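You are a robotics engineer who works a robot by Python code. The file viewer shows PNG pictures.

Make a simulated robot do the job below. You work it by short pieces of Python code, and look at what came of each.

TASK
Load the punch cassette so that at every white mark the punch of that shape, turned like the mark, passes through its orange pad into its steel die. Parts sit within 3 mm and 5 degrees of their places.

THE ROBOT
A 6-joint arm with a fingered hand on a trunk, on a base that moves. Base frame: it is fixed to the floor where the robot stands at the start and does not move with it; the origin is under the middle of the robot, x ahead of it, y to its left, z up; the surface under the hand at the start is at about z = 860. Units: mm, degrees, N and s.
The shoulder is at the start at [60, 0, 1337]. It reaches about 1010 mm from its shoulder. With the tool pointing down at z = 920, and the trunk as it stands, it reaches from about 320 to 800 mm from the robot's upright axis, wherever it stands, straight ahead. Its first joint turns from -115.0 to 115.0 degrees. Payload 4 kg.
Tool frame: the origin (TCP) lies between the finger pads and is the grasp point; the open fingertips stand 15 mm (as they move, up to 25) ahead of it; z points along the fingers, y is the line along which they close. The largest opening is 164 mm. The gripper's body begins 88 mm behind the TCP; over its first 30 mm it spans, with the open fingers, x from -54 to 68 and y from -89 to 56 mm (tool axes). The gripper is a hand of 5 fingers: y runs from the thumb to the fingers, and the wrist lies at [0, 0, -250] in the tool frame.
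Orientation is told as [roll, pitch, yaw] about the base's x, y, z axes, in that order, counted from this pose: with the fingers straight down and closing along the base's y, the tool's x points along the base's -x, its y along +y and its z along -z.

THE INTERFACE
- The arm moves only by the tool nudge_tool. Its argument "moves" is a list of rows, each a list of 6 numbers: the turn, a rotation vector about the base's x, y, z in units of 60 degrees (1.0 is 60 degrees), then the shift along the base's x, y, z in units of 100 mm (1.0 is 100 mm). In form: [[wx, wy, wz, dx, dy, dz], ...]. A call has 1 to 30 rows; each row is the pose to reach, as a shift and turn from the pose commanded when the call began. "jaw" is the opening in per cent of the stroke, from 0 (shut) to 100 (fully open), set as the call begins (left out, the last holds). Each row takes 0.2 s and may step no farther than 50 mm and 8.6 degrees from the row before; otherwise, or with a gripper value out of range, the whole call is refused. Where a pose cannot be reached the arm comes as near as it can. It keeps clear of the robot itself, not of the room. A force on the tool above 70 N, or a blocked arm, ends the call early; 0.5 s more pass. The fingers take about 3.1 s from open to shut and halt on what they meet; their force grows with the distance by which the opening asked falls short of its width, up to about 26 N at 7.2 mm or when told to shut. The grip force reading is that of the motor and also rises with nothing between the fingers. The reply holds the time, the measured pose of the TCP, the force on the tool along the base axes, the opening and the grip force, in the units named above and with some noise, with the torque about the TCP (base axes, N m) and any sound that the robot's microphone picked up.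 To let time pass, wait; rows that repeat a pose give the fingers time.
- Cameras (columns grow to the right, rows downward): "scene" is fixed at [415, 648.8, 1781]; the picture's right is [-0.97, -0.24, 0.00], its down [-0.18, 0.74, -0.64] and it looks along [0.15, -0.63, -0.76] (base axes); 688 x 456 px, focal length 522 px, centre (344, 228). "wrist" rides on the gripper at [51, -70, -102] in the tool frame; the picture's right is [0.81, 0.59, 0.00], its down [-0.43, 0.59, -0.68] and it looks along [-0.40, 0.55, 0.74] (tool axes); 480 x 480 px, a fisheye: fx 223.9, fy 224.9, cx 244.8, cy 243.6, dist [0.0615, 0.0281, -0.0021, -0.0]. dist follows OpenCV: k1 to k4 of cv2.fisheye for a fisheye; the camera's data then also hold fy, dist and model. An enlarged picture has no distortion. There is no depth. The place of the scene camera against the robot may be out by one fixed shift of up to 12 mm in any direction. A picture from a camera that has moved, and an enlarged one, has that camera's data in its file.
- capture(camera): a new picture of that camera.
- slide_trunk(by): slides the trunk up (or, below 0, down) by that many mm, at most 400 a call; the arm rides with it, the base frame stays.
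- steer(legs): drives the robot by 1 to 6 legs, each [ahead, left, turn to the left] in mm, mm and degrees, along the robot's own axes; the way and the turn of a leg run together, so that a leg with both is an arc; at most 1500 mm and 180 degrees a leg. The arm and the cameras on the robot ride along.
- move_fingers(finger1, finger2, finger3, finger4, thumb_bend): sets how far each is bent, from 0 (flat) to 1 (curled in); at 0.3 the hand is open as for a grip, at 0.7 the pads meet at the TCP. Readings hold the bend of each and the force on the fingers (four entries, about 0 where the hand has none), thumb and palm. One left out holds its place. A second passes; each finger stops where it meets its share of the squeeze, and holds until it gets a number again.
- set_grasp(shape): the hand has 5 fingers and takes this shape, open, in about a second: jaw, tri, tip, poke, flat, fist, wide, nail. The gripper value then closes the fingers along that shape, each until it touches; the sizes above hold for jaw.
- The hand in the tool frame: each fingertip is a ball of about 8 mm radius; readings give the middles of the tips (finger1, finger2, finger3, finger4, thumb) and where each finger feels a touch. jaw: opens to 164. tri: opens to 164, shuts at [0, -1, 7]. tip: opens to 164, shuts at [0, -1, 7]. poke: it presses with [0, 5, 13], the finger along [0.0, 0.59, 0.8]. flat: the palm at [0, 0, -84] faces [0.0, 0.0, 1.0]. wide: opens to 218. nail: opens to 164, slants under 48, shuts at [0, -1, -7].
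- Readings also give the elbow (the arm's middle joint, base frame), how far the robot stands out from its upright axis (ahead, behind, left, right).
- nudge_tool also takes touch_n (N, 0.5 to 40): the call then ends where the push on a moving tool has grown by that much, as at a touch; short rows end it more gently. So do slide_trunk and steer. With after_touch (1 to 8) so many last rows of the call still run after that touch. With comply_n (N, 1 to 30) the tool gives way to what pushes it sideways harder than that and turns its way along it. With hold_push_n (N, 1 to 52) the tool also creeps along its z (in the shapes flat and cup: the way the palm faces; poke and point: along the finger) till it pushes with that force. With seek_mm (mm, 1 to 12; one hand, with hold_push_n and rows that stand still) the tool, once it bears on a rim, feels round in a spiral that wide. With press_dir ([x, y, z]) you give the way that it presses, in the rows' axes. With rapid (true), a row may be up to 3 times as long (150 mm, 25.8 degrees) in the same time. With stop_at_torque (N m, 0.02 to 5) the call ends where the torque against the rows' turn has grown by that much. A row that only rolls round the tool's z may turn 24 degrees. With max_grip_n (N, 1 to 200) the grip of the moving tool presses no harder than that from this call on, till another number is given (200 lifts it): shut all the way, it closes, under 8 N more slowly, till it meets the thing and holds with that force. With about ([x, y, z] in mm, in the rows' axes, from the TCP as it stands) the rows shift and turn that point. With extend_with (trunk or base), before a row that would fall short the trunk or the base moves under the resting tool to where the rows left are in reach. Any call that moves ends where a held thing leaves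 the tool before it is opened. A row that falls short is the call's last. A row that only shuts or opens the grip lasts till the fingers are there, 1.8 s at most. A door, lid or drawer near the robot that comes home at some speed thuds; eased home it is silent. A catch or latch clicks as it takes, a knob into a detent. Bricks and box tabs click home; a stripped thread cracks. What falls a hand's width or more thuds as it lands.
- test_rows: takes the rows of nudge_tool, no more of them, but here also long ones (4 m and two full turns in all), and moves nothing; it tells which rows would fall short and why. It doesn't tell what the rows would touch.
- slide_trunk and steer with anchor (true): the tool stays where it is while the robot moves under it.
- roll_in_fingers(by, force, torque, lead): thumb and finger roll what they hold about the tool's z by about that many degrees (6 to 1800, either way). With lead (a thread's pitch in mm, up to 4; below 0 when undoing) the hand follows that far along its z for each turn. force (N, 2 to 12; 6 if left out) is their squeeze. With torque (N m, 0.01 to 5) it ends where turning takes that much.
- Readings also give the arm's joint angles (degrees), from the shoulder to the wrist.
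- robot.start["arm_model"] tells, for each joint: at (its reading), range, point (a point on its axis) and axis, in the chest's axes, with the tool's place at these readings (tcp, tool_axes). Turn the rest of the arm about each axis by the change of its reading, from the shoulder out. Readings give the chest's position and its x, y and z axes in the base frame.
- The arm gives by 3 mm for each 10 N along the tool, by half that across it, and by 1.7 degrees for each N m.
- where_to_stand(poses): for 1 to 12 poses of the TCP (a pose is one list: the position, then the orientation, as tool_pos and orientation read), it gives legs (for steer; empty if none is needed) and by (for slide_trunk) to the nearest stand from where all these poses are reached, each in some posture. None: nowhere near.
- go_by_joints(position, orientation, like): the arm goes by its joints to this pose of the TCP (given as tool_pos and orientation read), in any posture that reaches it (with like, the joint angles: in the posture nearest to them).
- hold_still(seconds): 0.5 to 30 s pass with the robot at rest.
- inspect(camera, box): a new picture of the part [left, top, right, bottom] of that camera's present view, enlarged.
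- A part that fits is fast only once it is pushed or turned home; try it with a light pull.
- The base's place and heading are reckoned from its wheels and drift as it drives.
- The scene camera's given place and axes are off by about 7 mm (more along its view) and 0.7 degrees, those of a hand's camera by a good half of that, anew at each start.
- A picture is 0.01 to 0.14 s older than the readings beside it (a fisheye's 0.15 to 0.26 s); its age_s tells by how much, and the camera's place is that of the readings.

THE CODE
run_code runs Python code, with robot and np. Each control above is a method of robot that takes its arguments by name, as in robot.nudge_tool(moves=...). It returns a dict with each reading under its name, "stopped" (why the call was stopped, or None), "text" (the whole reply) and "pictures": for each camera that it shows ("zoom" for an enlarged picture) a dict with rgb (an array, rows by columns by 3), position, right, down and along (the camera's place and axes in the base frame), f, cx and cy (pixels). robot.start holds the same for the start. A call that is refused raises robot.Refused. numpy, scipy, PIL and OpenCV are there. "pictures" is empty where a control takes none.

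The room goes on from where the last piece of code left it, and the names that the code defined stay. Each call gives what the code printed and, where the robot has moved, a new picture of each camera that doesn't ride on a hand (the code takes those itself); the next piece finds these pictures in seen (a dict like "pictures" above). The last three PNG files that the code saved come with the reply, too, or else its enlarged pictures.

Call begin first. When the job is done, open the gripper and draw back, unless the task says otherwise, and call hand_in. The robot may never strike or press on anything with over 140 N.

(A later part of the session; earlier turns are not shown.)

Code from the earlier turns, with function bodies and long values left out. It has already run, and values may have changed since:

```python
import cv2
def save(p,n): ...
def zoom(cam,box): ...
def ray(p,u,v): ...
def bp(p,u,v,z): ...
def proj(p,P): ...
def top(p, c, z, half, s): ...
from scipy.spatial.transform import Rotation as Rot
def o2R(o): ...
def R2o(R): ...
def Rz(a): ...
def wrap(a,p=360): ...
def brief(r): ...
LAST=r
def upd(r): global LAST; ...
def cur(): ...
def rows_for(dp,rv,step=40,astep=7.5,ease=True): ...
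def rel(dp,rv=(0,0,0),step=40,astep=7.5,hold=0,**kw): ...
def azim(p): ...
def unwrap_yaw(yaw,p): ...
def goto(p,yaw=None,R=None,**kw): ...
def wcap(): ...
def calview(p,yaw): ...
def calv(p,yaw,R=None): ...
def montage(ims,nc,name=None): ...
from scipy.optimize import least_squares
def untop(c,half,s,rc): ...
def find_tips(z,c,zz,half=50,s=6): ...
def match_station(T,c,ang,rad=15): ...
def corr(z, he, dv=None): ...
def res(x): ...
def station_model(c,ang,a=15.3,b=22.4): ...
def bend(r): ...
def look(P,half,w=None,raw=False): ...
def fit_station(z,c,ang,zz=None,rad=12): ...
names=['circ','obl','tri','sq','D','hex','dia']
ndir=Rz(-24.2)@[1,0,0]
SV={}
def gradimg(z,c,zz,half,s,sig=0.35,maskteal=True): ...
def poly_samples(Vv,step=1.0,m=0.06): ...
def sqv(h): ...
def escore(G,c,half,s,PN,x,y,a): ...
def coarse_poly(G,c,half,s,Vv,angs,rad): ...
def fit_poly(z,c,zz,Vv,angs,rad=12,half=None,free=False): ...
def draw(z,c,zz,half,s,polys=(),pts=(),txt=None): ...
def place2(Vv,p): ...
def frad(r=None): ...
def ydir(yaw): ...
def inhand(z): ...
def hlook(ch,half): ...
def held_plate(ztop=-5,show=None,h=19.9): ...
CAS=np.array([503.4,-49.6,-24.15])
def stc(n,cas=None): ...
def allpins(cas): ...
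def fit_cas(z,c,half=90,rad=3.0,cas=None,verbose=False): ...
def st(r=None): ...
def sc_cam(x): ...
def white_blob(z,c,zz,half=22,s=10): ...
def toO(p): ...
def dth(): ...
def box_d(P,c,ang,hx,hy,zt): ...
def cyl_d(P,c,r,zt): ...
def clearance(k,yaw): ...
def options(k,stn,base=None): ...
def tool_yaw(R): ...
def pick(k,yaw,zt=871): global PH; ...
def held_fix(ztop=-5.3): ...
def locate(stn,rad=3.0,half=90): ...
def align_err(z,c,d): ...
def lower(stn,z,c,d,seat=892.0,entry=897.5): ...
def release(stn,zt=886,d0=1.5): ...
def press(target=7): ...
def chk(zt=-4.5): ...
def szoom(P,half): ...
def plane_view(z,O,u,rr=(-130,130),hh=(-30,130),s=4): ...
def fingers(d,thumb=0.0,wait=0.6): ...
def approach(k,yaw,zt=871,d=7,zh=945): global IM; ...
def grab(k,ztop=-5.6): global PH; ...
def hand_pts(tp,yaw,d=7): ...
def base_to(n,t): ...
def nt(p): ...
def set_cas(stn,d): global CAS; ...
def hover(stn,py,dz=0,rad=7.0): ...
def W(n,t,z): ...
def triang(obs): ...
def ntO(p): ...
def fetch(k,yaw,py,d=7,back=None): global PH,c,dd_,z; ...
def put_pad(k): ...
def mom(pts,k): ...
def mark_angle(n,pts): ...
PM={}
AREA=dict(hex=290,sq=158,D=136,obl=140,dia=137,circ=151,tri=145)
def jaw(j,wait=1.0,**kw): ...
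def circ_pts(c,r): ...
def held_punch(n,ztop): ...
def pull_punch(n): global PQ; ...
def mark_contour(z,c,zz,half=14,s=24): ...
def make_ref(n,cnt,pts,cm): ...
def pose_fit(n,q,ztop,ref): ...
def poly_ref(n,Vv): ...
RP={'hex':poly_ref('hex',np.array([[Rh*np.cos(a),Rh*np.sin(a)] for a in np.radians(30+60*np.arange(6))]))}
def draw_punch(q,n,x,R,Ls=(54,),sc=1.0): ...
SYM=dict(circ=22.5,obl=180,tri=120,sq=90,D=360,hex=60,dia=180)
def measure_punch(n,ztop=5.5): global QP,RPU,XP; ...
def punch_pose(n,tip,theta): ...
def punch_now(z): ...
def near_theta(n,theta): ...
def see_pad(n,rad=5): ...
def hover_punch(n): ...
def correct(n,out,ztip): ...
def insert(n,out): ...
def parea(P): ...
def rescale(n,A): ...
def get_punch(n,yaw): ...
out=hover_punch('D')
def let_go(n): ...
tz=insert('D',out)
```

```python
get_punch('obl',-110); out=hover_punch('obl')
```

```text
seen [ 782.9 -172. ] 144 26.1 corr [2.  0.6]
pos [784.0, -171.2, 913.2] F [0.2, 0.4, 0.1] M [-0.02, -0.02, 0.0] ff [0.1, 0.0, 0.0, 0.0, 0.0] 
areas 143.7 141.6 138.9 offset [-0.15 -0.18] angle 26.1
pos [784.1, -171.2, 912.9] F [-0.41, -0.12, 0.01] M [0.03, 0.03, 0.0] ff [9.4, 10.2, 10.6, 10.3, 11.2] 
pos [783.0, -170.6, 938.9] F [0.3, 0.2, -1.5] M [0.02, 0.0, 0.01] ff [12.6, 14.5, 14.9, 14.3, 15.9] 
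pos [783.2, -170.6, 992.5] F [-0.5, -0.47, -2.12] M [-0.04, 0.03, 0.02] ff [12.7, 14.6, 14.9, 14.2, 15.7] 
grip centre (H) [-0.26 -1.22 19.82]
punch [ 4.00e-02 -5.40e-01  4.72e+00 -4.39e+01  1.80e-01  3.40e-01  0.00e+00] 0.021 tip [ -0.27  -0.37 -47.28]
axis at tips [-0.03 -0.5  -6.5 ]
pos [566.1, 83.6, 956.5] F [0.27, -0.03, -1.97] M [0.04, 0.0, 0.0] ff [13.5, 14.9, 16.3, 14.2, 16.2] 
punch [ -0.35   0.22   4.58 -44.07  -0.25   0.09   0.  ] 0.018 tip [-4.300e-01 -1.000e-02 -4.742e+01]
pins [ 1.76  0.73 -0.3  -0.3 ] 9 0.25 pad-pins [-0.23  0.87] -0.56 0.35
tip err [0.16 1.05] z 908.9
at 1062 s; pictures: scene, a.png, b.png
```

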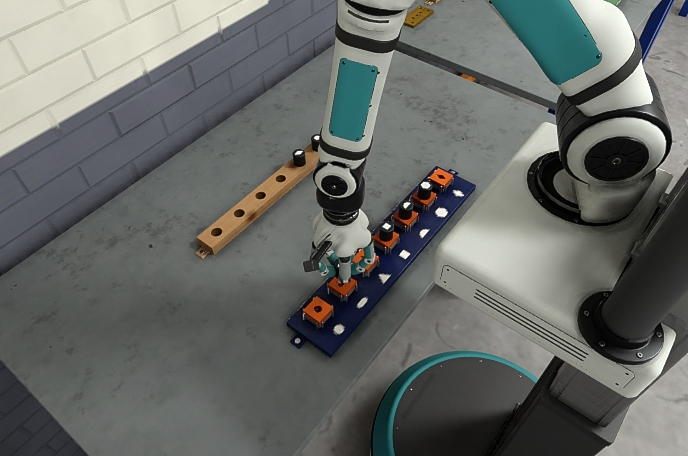

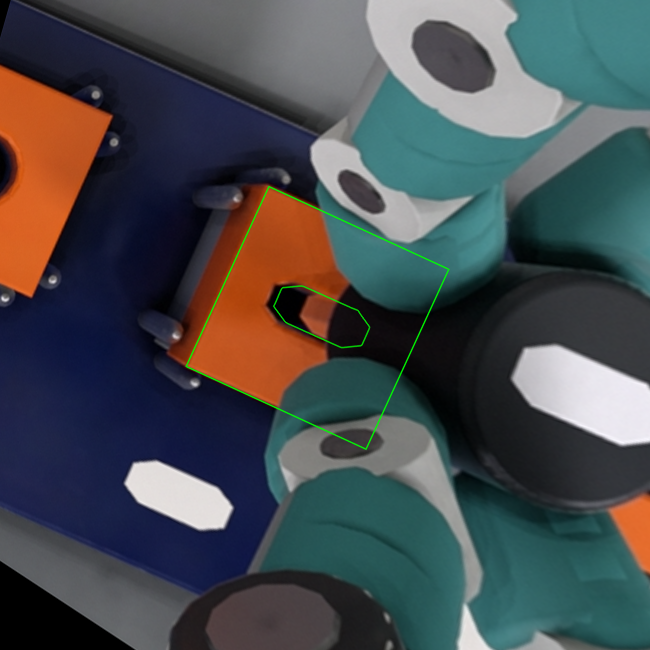

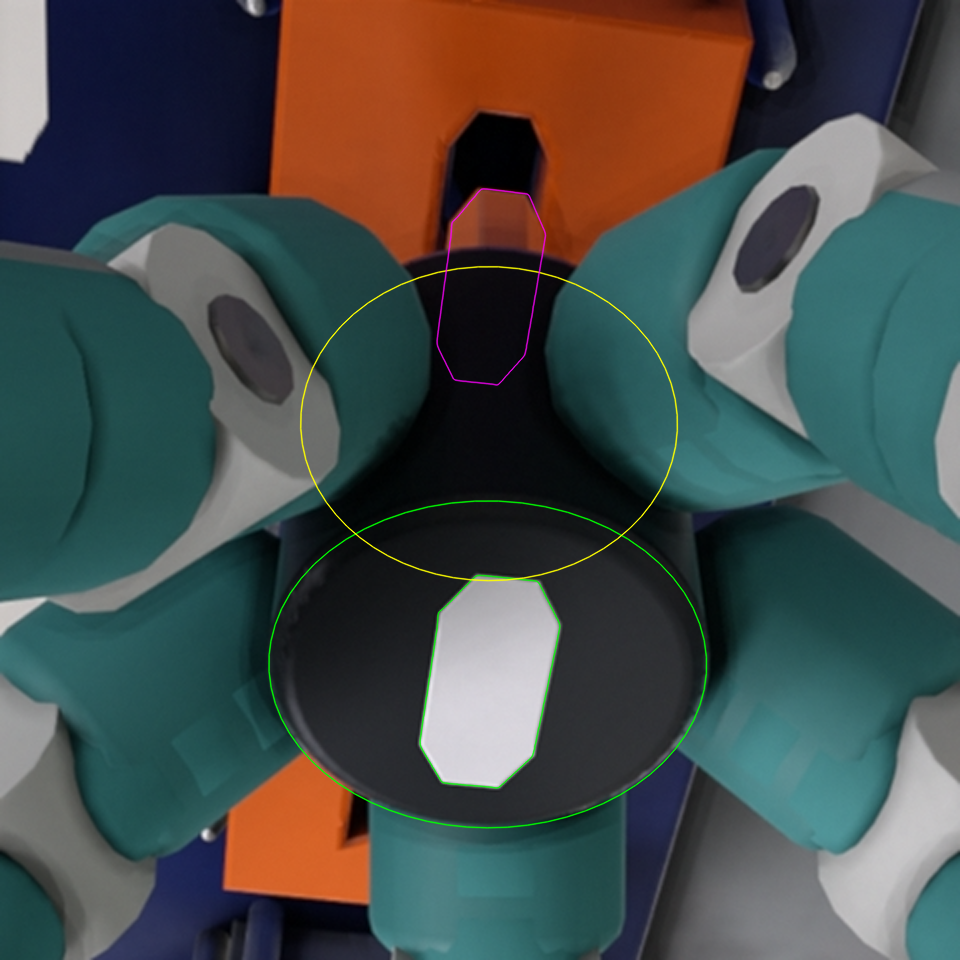

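```python
tz=insert('obl',out)
if tz<881.5: let_go('obl')
```

```text
corr [ 0.16  1.05 -5.37] [-0.46 -0.22 -0.43]
pins [ 0.89  1.45 -0.18 -0.45] 9 0.25 pad-pins [-0.03  0.72] 0.5 0.3
corr [-0.18  0.   -1.32] [ 0.11 -0.14  0.06]
STOP: stopped in row 28: the force on the tool changed by as much as was asked; the commanded pose now lies on the row's line, as far along as the tool got
pos [566.3, 85.2, 924.8] F [-1.3, -1.7, 1.2] M [-0.04, 0.04, 0.02] ff [13.1, 15.1, 16.8, 14.5, 16.2] STOP
pos [566.3, 85.2, 924.8] F [-0.65, -1.67, 0.7] M [-0.01, 0.0, 0.0] ff [13.3, 14.9, 16.8, 14.5, 16.2] 
punch [-2.50e-01  2.00e-02  4.59e+00 -4.39e+01 -2.00e-02  2.30e-01  0.00e+00] 0.017 tip [ -0.46   0.   -47.41]
tip z 877.5 went 24.4
pos [566.5, 85.5, 924.7] F [0.01, 0.03, -0.03] M [0.0, 0.03, -0.03] ff [0.0, 0.1, 0.0, 0.0, 0.0] 
seated punch: offset [0.23 0.23] top z 930.7 turn 0.2 tilt [ 0.3 -1.2] 15
at 1078 s; pictures: scene, a.png, b.png, c.png
```

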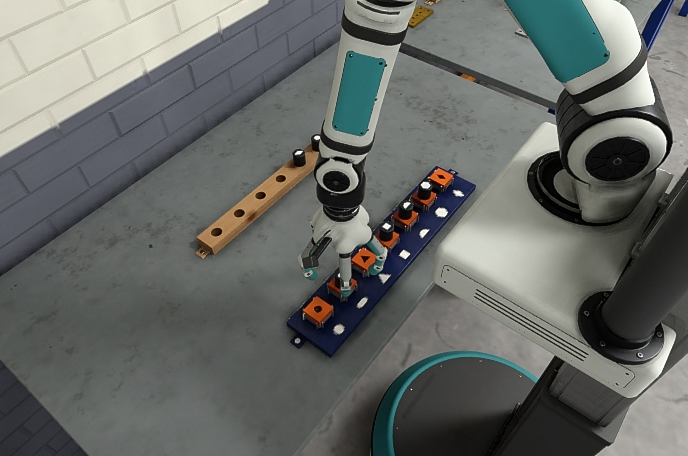

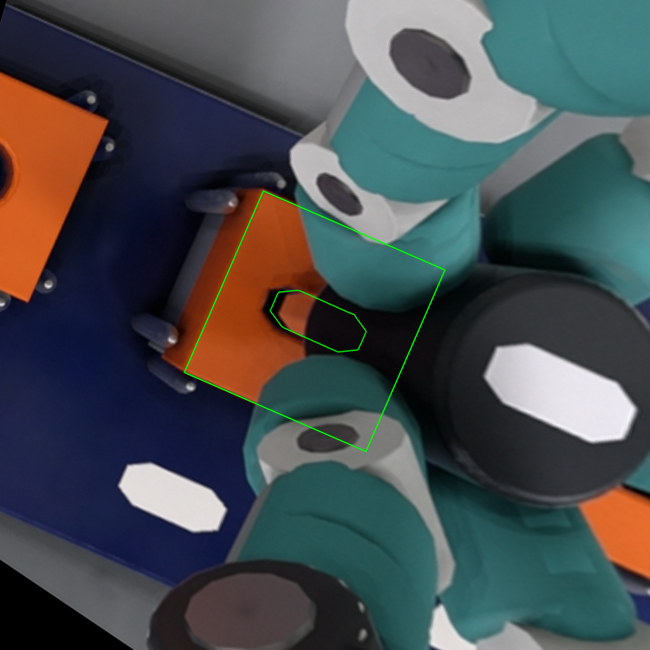

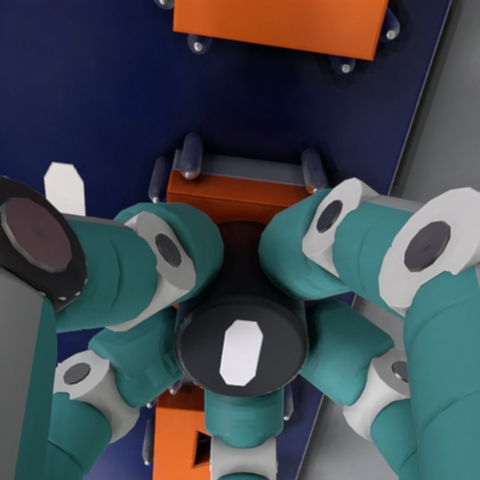

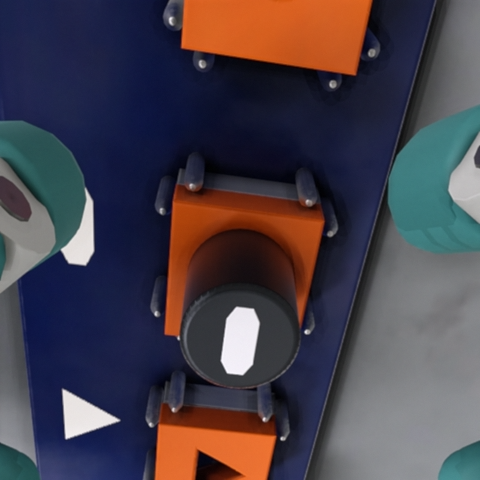

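```python
get_punch('dia',-10); out=hover_punch('dia')
```

```text
seen [ 755.9 -232.8] 141 46.1 corr [1.7 0.6]
pos [755.1, -230.6, 910.1] F [0.1, 0.9, 0.6] M [-0.02, 0.0, 0.0] ff [0.1, 0.1, 0.0, 0.1, 0.1] 
areas 143.0 142.1 135.6 offset [0.1  0.18] angle 46.0
pos [755.2, -230.6, 910.2] F [-0.48, -0.35, 0.07] M [-0.01, 0.01, -0.02] ff [11.9, 10.4, 10.2, 10.9, 10.1] 
pos [755.2, -232.0, 938.1] F [0.2, 0.9, -1.3] M [0.0, 0.01, 0.01] ff [16.2, 14.5, 15.0, 15.0, 14.8] 
pos [754.6, -231.4, 992.0] F [-0.16, 0.05, -1.79] M [0.0, -0.01, 0.01] ff [15.9, 14.4, 15.0, 15.0, 15.1] 
grip centre (H) [-0.78 -0.15 19.38]
punch [-0.81  0.39  5.49 56.5   0.19 -1.66 -0.  ] 0.011 tip [  0.7    0.56 -46.49]
axis at tips [-0.46  0.43 -6.49]
pos [415.1, -255.1, 956.0] F [-0.11, 0.14, -1.93] M [0.05, 0.0, 0.0] ff [15.5, 14.2, 14.9, 14.0, 14.1] 
punch [-3.200e-01  4.500e-01  5.100e+00  5.613e+01  7.000e-02 -1.220e+00
  1.000e-02] 0.013 tip [  0.78   0.52 -46.88]
pins [ 1.19  0.46 -0.09 -0.7 ] 6 0.1 pad-pins [-0.61  0.5 ] -0.35 0.33
tip err [1.89 0.89] z 909.0
at 1101 s; pictures: scene, a.png, b.png
```

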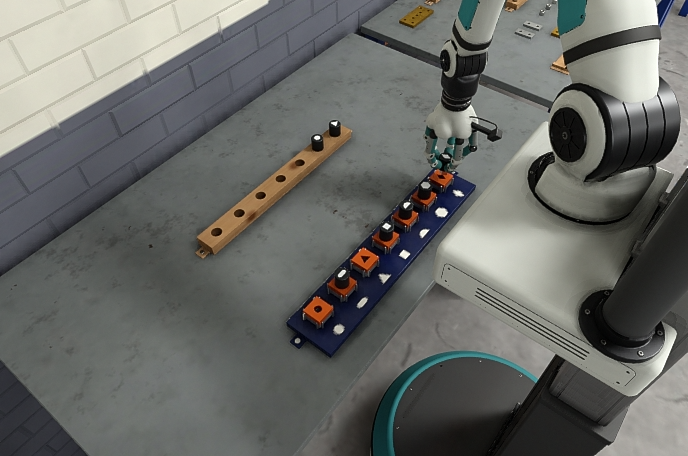

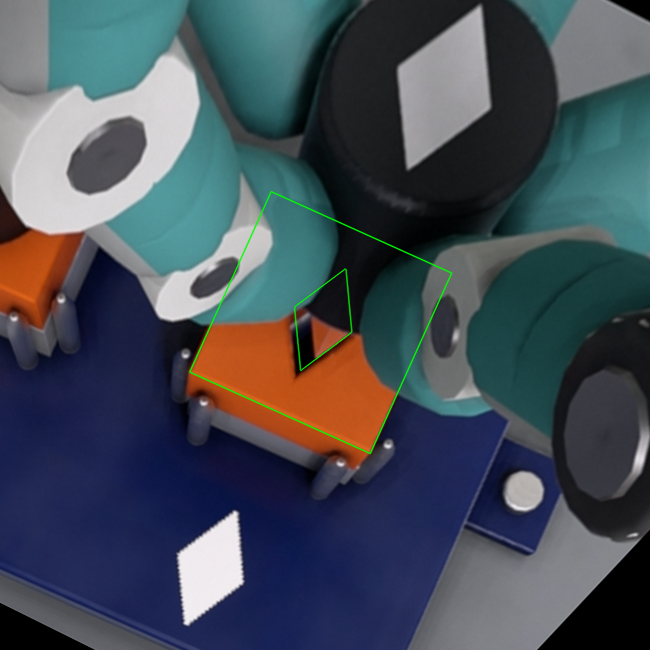

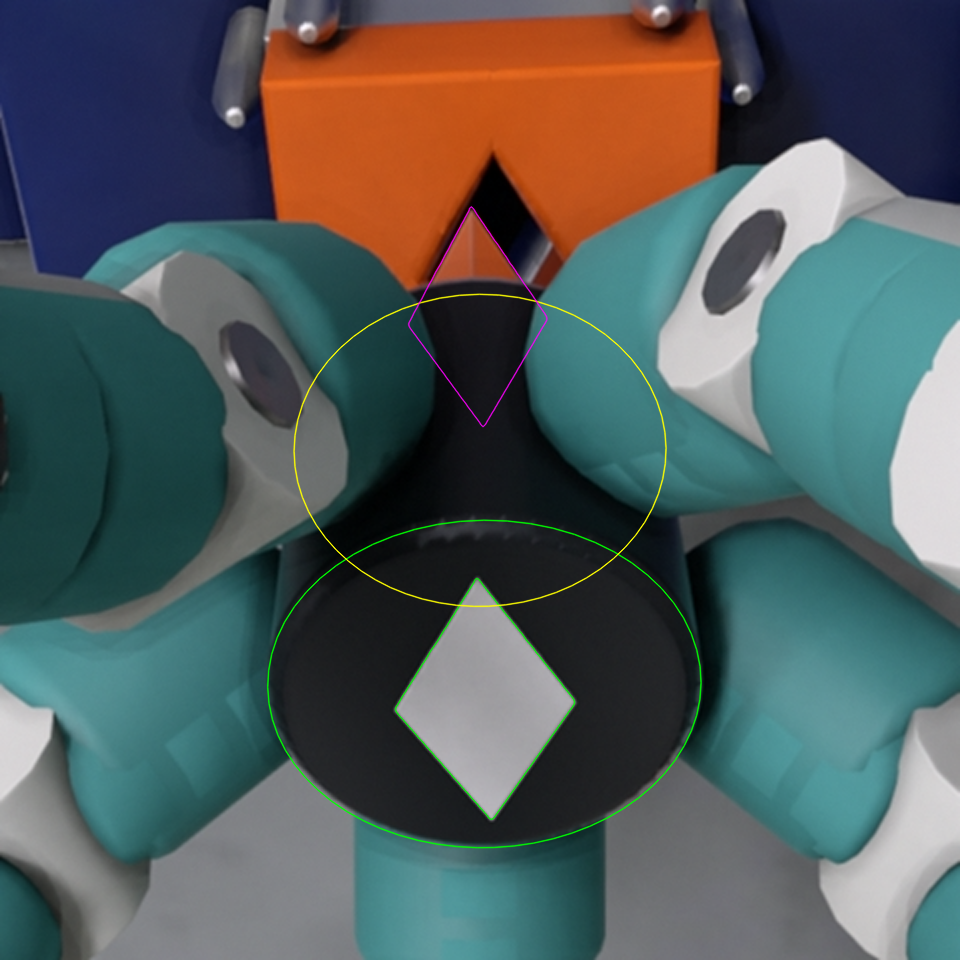

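```python
tz=insert('dia',out)
if tz<881.5: let_go('dia')
```

```text
corr [ 1.89  0.89 -5.47] [-0.12 -0.14  0.03]
pins [ 1.68  0.87  0.04 -2.17] 7 0.1 pad-pins [-0.72  1.35] 2.27 0.29
corr [ 0.26 -0.14 -1.31] [-0.17 -0.36  0.01]
STOP: stopped in row 28: the force on the tool changed by as much as was asked; the commanded pose now lies on the row's line, as far along as the tool got
pos [417.7, -251.8, 925.0] F [0.7, -1.2, -0.1] M [0.03, 0.01, 0.03] ff [15.7, 15.8, 14.3, 14.7, 13.9] STOP
pos [417.6, -251.8, 925.0] F [0.58, 0.2, 0.54] M [-0.03, -0.01, 0.01] ff [15.7, 15.8, 14.3, 14.7, 13.9] 
punch [-0.16  0.56  5.55 56.05  0.06 -0.86  0.  ] 0.011 tip [  0.63   0.61 -46.44]
tip z 878.0 went 24.8
pos [417.4, -251.8, 924.9] F [0.24, -0.03, 0.03] M [0.03, 0.0, 0.02] ff [0.0, 0.0, 0.0, 0.0, 0.1] 
seated punch: offset [-0.03  0.53] top z 931.0 turn 0.1 tilt [0.4 0.3] 8
at 1118 s; pictures: scene, a.png, b.png, c.png
```

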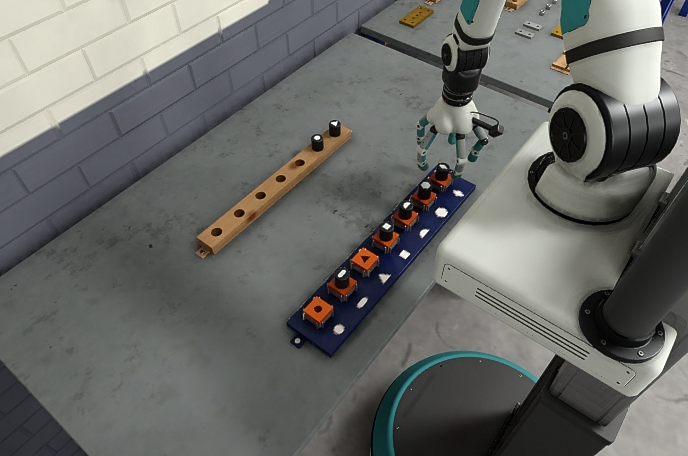

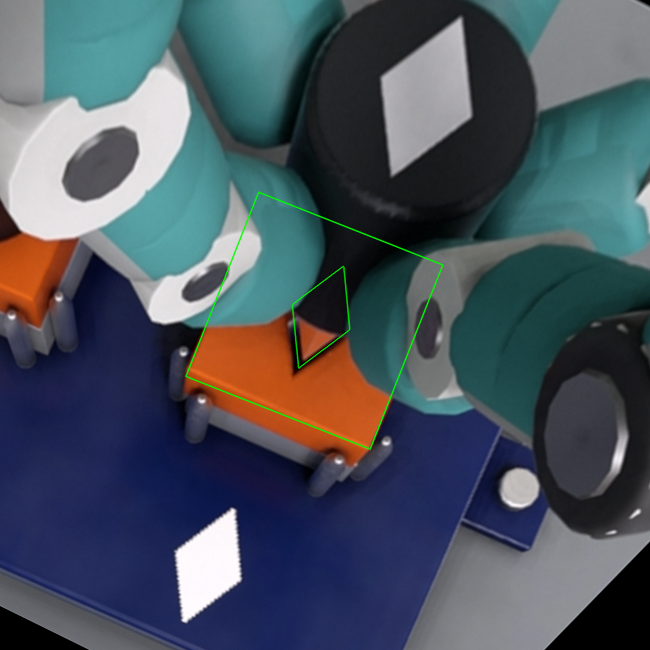

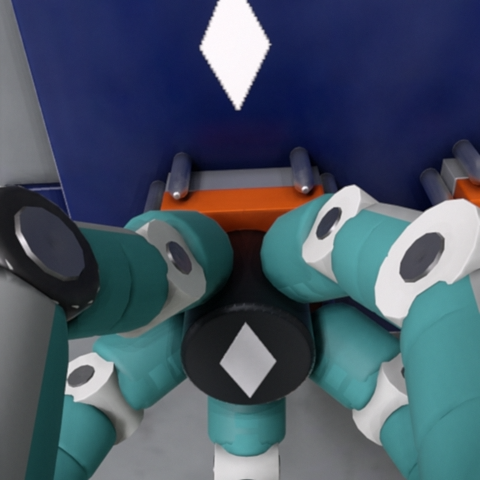

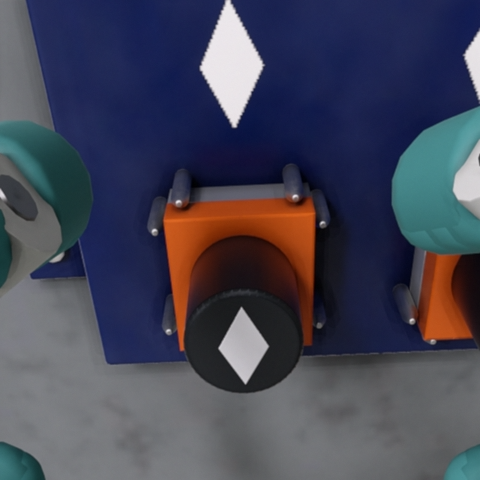

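```python
get_punch('tri',-119); out=hover_punch('tri')
```

```text
seen [ 701.5 -359.5] 151 1.1 corr [ 1.9 -1.7]
pos [701.5, -358.4, 910.1] F [0.0, -0.1, 0.4] M [-0.01, 0.0, 0.01] ff [0.0, 0.1, 0.0, 0.1, 0.0] 
areas 151.0 144.8 143.5 offset [-1.7   1.51] angle 1.0
pos [701.5, -358.5, 909.7] F [0.07, 0.21, -0.08] M [-0.01, 0.01, 0.02] ff [13.9, 14.1, 11.9, 14.7, 12.2] 
pos [700.5, -359.5, 937.6] F [-0.5, 0.8, -1.0] M [0.02, -0.01, 0.03] ff [14.6, 14.5, 11.2, 14.9, 12.0] 
pos [700.5, -359.8, 992.9] F [-0.03, -0.09, -2.04] M [0.02, -0.02, 0.0] ff [14.1, 14.6, 10.9, 15.1, 11.9] 
grip centre (H) [ 0.29 -1.44 20.07]
punch [ 0.7  -0.48  6.09 -1.02  0.41  0.01  0.  ] 0.014 tip [  0.69  -0.11 -45.9 ]
axis at tips [ 0.7  -0.39 -6.5 ]
pos [536.9, 15.4, 955.0] F [-0.38, 0.17, -2.14] M [0.0, 0.02, 0.02] ff [14.4, 15.7, 11.9, 15.9, 13.3] 
punch [ 0.98  0.37  5.8  -1.35 -0.41  0.3   0.  ] 0.017 tip [  0.7   -0.   -46.19]
pins [ 1.47  1.23 -0.26  0.21] 7 0.21 pad-pins [-0.1   0.26] 0.43 0.32
tip err [0.83 2.2 ] z 908.4
at 1140 s; pictures: scene, a.png, b.png
```

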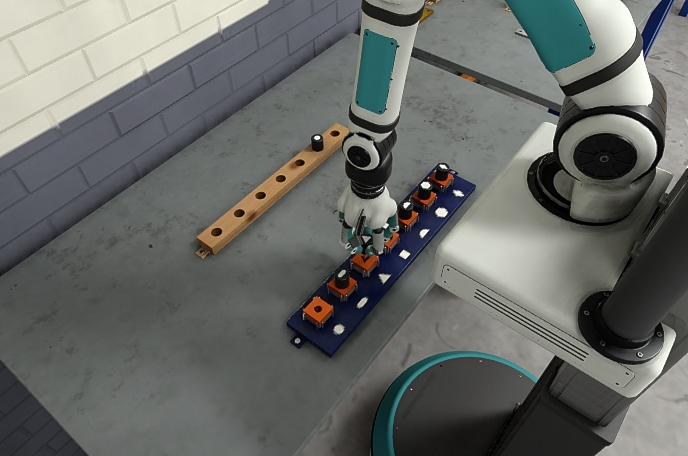

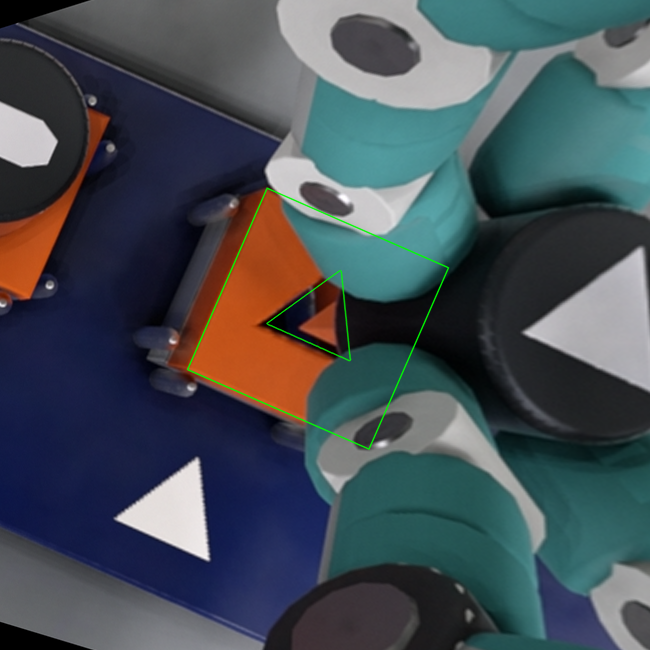

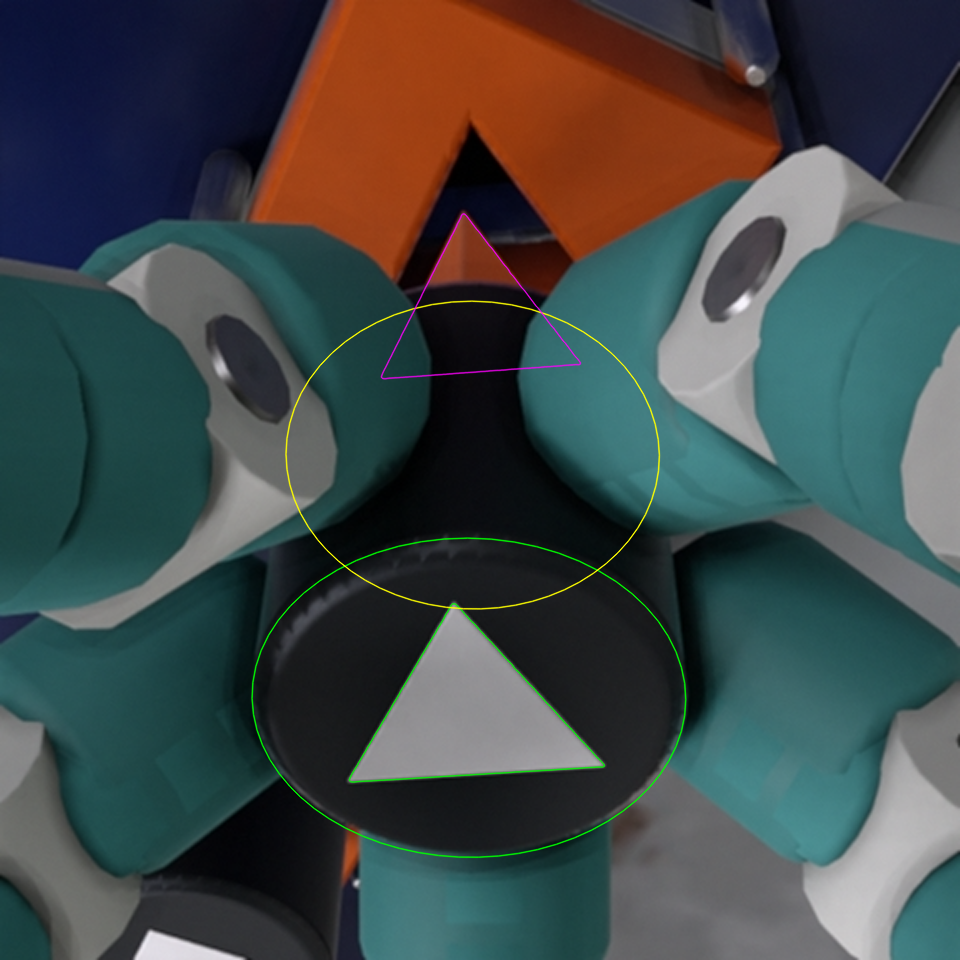

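```python
tz=insert('tri',out)
assert tz<881.5
let_go('tri')
_ma=mark_angle
def mark_angle(n,pts):
    if n=='circ': return np.degrees(np.angle(mom(pts,16)))/16   # a corner of the 16-sided outline
    return _ma(n,pts)
cm,A,cnt,pts=white_blob(SV['circ'][1],SV['circ'][2],875.5); print('cassette mark corner vs row',wrap(mark_angle('circ',pts)+24.15,22.5))
src=None
def pose_fit(n,q,ztop,ref):
    cnt,pts,cm=mark_contour(q,[0,0],ztop); a0=mark_angle(n,pts); cam=q['position']
    D=np.c_[cnt[::4],np.full(len(cnt[::4]),ztop)]-cam
    def Rof(p): return Rot.from_rotvec([p[4],p[5],0],degrees=True).as_matrix()@Rz(p[3])
    def f(p):
        R=Rof(p); nrm=R[:,2]; X=cam+D*(((p[:3]-cam)@nrm)/(D@nrm))[:,None]; L=((X-p[:3])@R)[:,:2]
        _,i=ref['tree'].query(L); e=((L-ref['P'][i])*ref['N'][i]).sum(1)-p[6]
        return np.r_[e/0.08,p[6]/0.01,(p[3]-a0)/(3 if n=='circ' else 50)]
    s=least_squares(f,np.r_[cm,ztop,a0,0,0,0],x_scale=[1,1,1,1,1,1,.1])
    return s.x,Rof(s.x),np.sqrt(np.mean(s.fun[:-2]**2))*0.08
get_punch('circ',-150); out=hover_punch('circ')
```

```text
corr [ 0.83  2.2  -4.86] [-0.98 -0.11  0.24]
pins [ 1.58  1.1  -0.33  0.7 ] 9 0.32 pad-pins [-1.04  1.22] 2.06 0.36
corr [-0.4   0.65 -0.25] [-0.14 -0.11 -0.33]
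pos [536.9, 19.2, 924.1] F [2.0, -0.4, 2.4] M [-0.02, 0.0, -0.02] ff [14.8, 16.1, 11.3, 16.3, 11.6] 
pos [536.8, 19.2, 924.1] F [2.28, -0.52, 2.05] M [-0.03, -0.04, 0.05] ff [14.9, 16.3, 11.3, 16.4, 11.7] 
punch [ 0.95  0.4   5.88 -1.44 -0.14  0.34  0.01] 0.016 tip [  0.64   0.27 -46.12]
tip z 877.2 went 25.8
pos [536.5, 19.2, 924.1] F [0.07, 0.17, 0.28] M [0.01, -0.01, -0.03] ff [0.0, 0.0, 0.1, 0.0, 0.0] 
seated punch: offset [0.03 0.5 ] top z 930.7 turn -0.4 tilt [-0.1  0.3] 14
cassette mark corner vs row -0.13065542763052918
seen [ 726.5 -297.2] 154 -1.5 corr [-2.   1.1]
pos [727.3, -295.9, 913.7] F [-0.1, -0.8, -0.5] M [0.02, -0.01, 0.01] ff [0.0, 0.1, 0.0, 0.1, 0.0] 
areas 155.4 158.2 150.7 offset [ 0.31 -1.37] angle -1.6
pos [727.3, -296.1, 911.8] F [-0.12, 0.21, 0.11] M [0.01, 0.01, 0.0] ff [13.4, 14.5, 13.4, 12.5, 14.9] 
pos [727.7, -295.4, 937.9] F [-0.6, 0.1, -2.3] M [0.03, 0.01, 0.0] ff [13.8, 15.8, 14.2, 12.9, 15.4] 
pos [726.4, -295.9, 993.0] F [0.08, -0.02, -1.6] M [0.03, -0.01, 0.02] ff [13.7, 16.0, 14.3, 12.5, 15.2] 
grip centre (H) [-0.74  0.92 19.68]
punch [-0.25  1.76  3.56 -9.08  0.21 -0.6  -0.  ] 0.021 tip [  0.3    1.95 -48.44]
axis at tips [-0.15  1.8  -6.5 ]
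pos [595.3, 152.5, 958.2] F [-0.08, -0.13, -2.44] M [0.02, -0.01, -0.02] ff [14.4, 17.5, 14.9, 11.8, 16.1] 
punch [-0.53  2.28  3.66 -8.57 -0.36 -0.64 -0.  ] 0.02 tip [  0.05   1.96 -48.34]
pins [1.1  2.15 0.03 1.61] 4 0.17 pad-pins [-0.65  0.65] -0.08 0.35
tip err [-0.43  3.05] z 909.2
at 1177 s; pictures: scene, c.png, a.png, b.png
```

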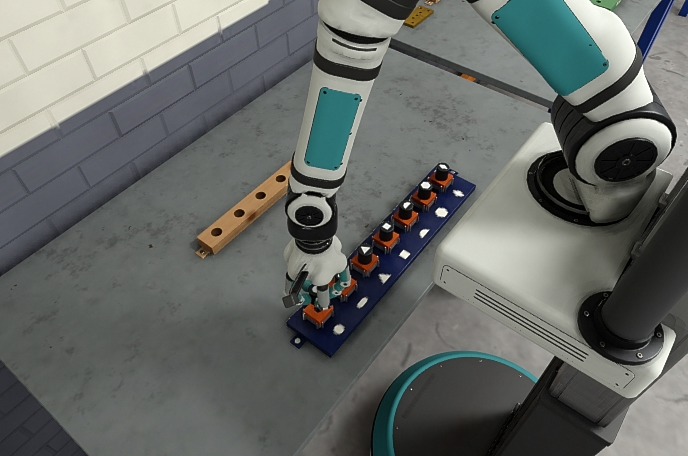

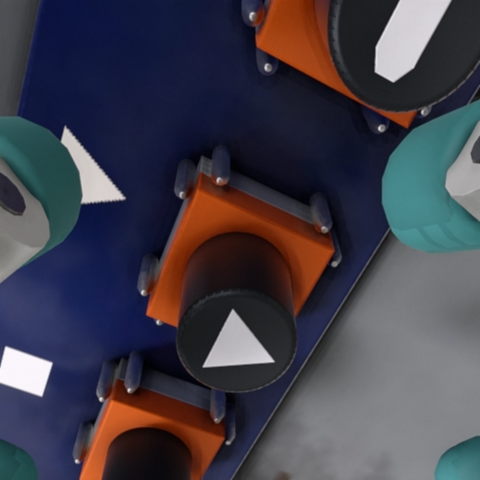

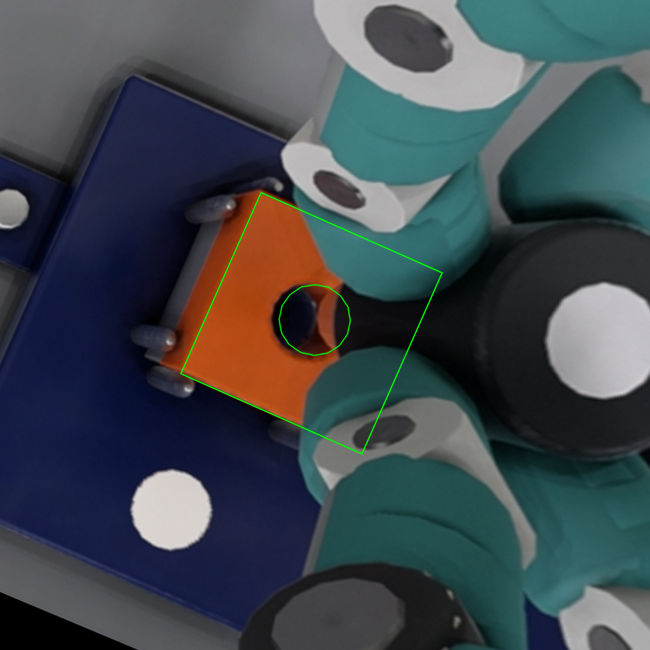

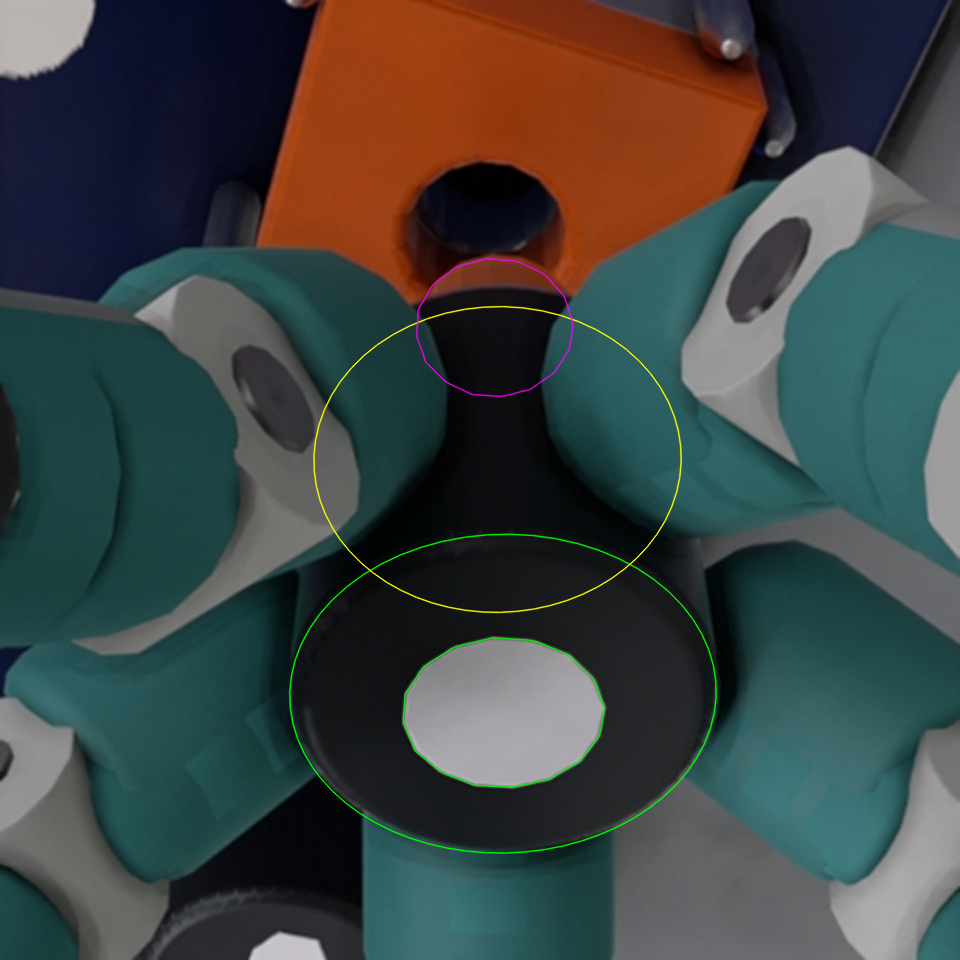

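```python
tz=insert('circ',out)
if tz<881.5: let_go('circ')
```

```text
corr [-0.43  3.05 -5.73] [-0.27 -0.12  0.  ]
pins [1.48 1.04 0.08 0.42] 3 0.06 pad-pins [-0.83  0.69] -0.29 0.32
corr [-0.41 -1.07 -2.1 ] [-0.28 -0.05  0.  ]
STOP: stopped in row 28: the force on the tool changed by as much as was asked; the commanded pose now lies on the row's line, as far along as the tool got
pos [594.9, 154.9, 926.4] F [-0.3, -1.2, 0.3] M [-0.06, 0.04, 0.02] ff [14.1, 18.6, 15.1, 11.3, 15.2] STOP
pos [595.0, 154.8, 926.4] F [-0.39, -1.26, 0.97] M [-0.06, 0.06, 0.01] ff [14.2, 18.5, 15.1, 11.3, 15.2] 
punch [-0.47  2.46  3.66 -8.62 -0.   -0.74 -0.  ] 0.021 tip [  0.2    2.46 -48.33]
tip z 877.3 went 23.4
pos [595.1, 155.1, 926.1] F [-0.04, 0.05, 0.0] M [0.02, 0.03, 0.02] ff [0.1, 0.1, 0.0, 0.0, 0.0] 
seated punch: offset [ 0.33 -0.44] top z 929.8 turn 0.8 tilt [0.1 0.2] 10
at 1193 s; pictures: scene, a.png, b.png, c.png
```

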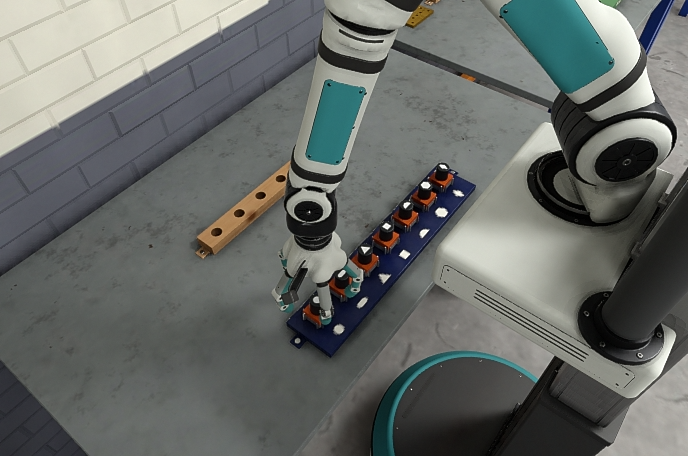

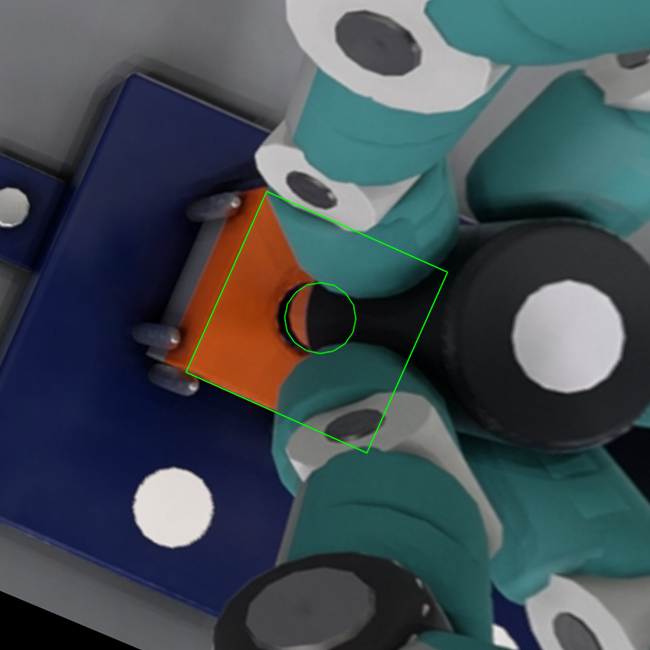

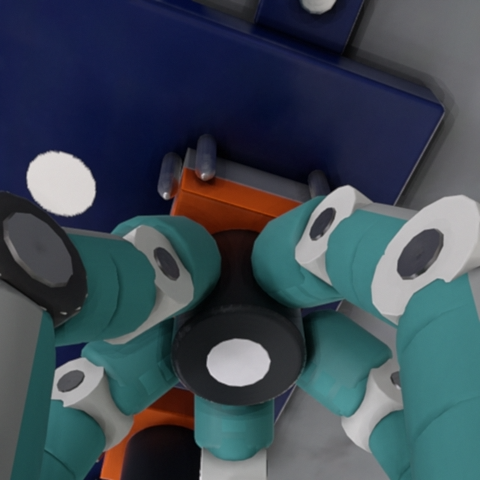

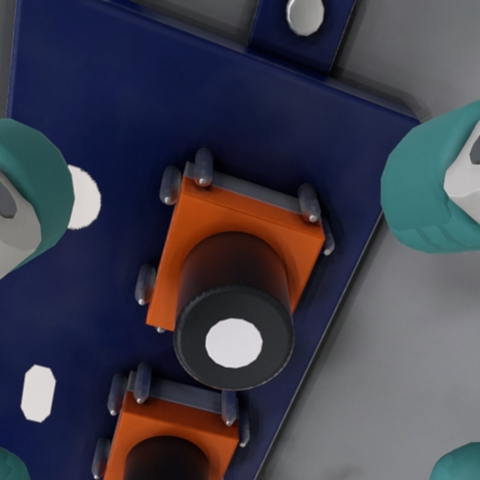

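```python
rel([0,0,985-cur()[0][2]],jaw=100); upd(robot.hold_still(seconds=1.5))
ims=[]
for n in names:
    c=stc(n); goto([c[0]+10,c[1]-5,985],-78); upd(robot.hold_still(seconds=0.5))
    z=look(c+[0,0,900]-12*ndir,58); d,k,e=fit_cas(z,c,rad=5,half=80)
    q=dict(z); q['position']=z['position']-np.r_[c[:2]+d[:2],d[3]]
    x,R,er=pose_fit(n,q,931,RP[n]); print(n,'offset',x[:2].round(1),'top z',x[2].round(1),'turn',round(wrap(x[3]-CAS[2]-d[2],SYM[n]),1),'tilt',x[4:6].round(1),k)
    ims.append(cv2.resize(z['rgb'][::-1,::-1],(400,400),interpolation=cv2.INTER_AREA))
montage(ims,4,'a.png')
rel([0,0,1080-cur()[0][2]])
goto(W(470,-330,1100),-114); r=upd(robot.hold_still(seconds=3)); brief(r)
save(zoom('scene',[270,150,500,370]),'b.png')
```

```text
circ offset [1.1 0.1] top z 929.5 turn 0.9 tilt [ 0.2 -1.1] 10
obl offset [1.2 0.3] top z 929.5 turn 0.1 tilt [-0.9 -2.5] 15
tri offset [-0.3  1.1] top z 931.6 turn -0.4 tilt [-0.2  0.2] 15
sq offset [-0.2  0.5] top z 931.7 turn -0.9 tilt [0.1 0.1] 14
D offset [ 0.8 -0. ] top z 931.4 turn 0.3 tilt [ 0.1 -1.4] 14
hex offset [-0.1  0.5] top z 931.0 turn 0.0 tilt [-0.   0.1] 14
dia offset [-0.1  0.7] top z 931.4 turn 0.0 tilt [0.6 0.3] 10
t 1213.5 pos [299.1, -496.8, 1100.0] ori [0.3, 0.2, -113.8] F [0.2, -0.9, -0.6] open 163.9 gf 0.1 stop None
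at 1213 s; pictures: scene, a.png, b.png
```

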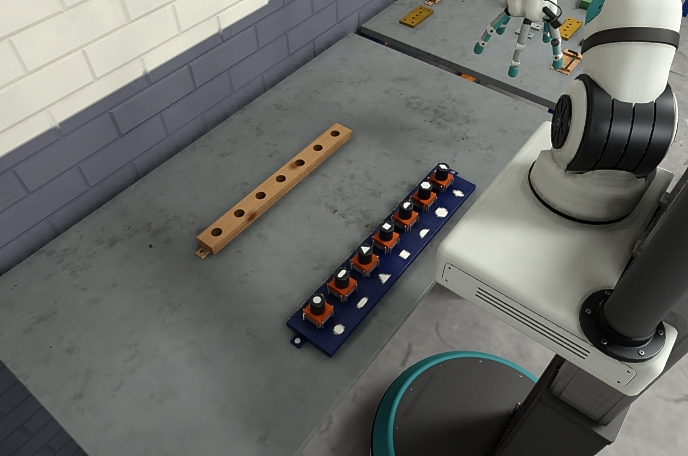

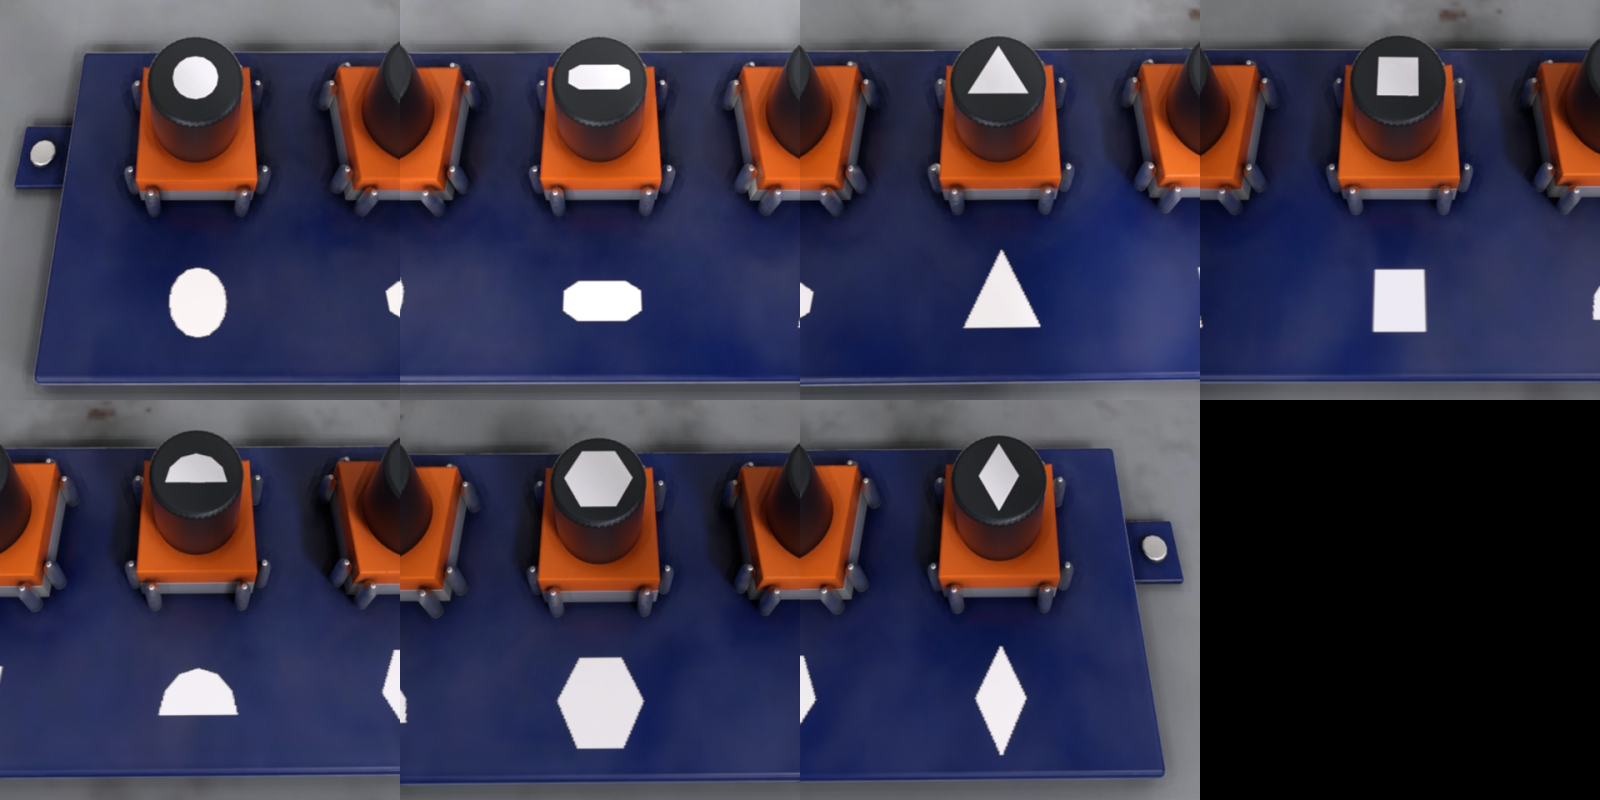

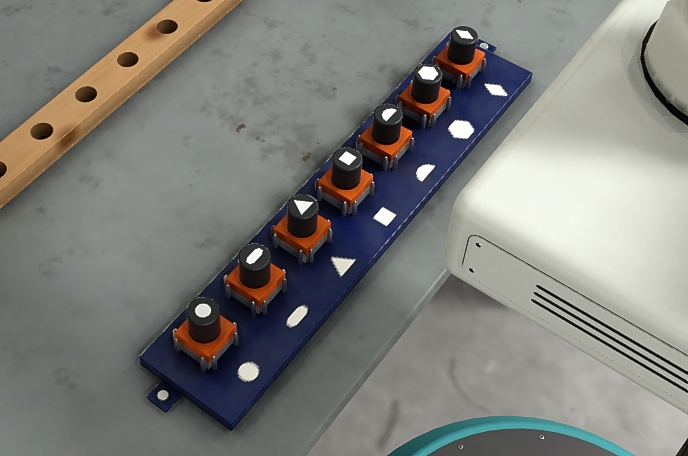

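Request:
hand_in()

```text
Handed in.
```

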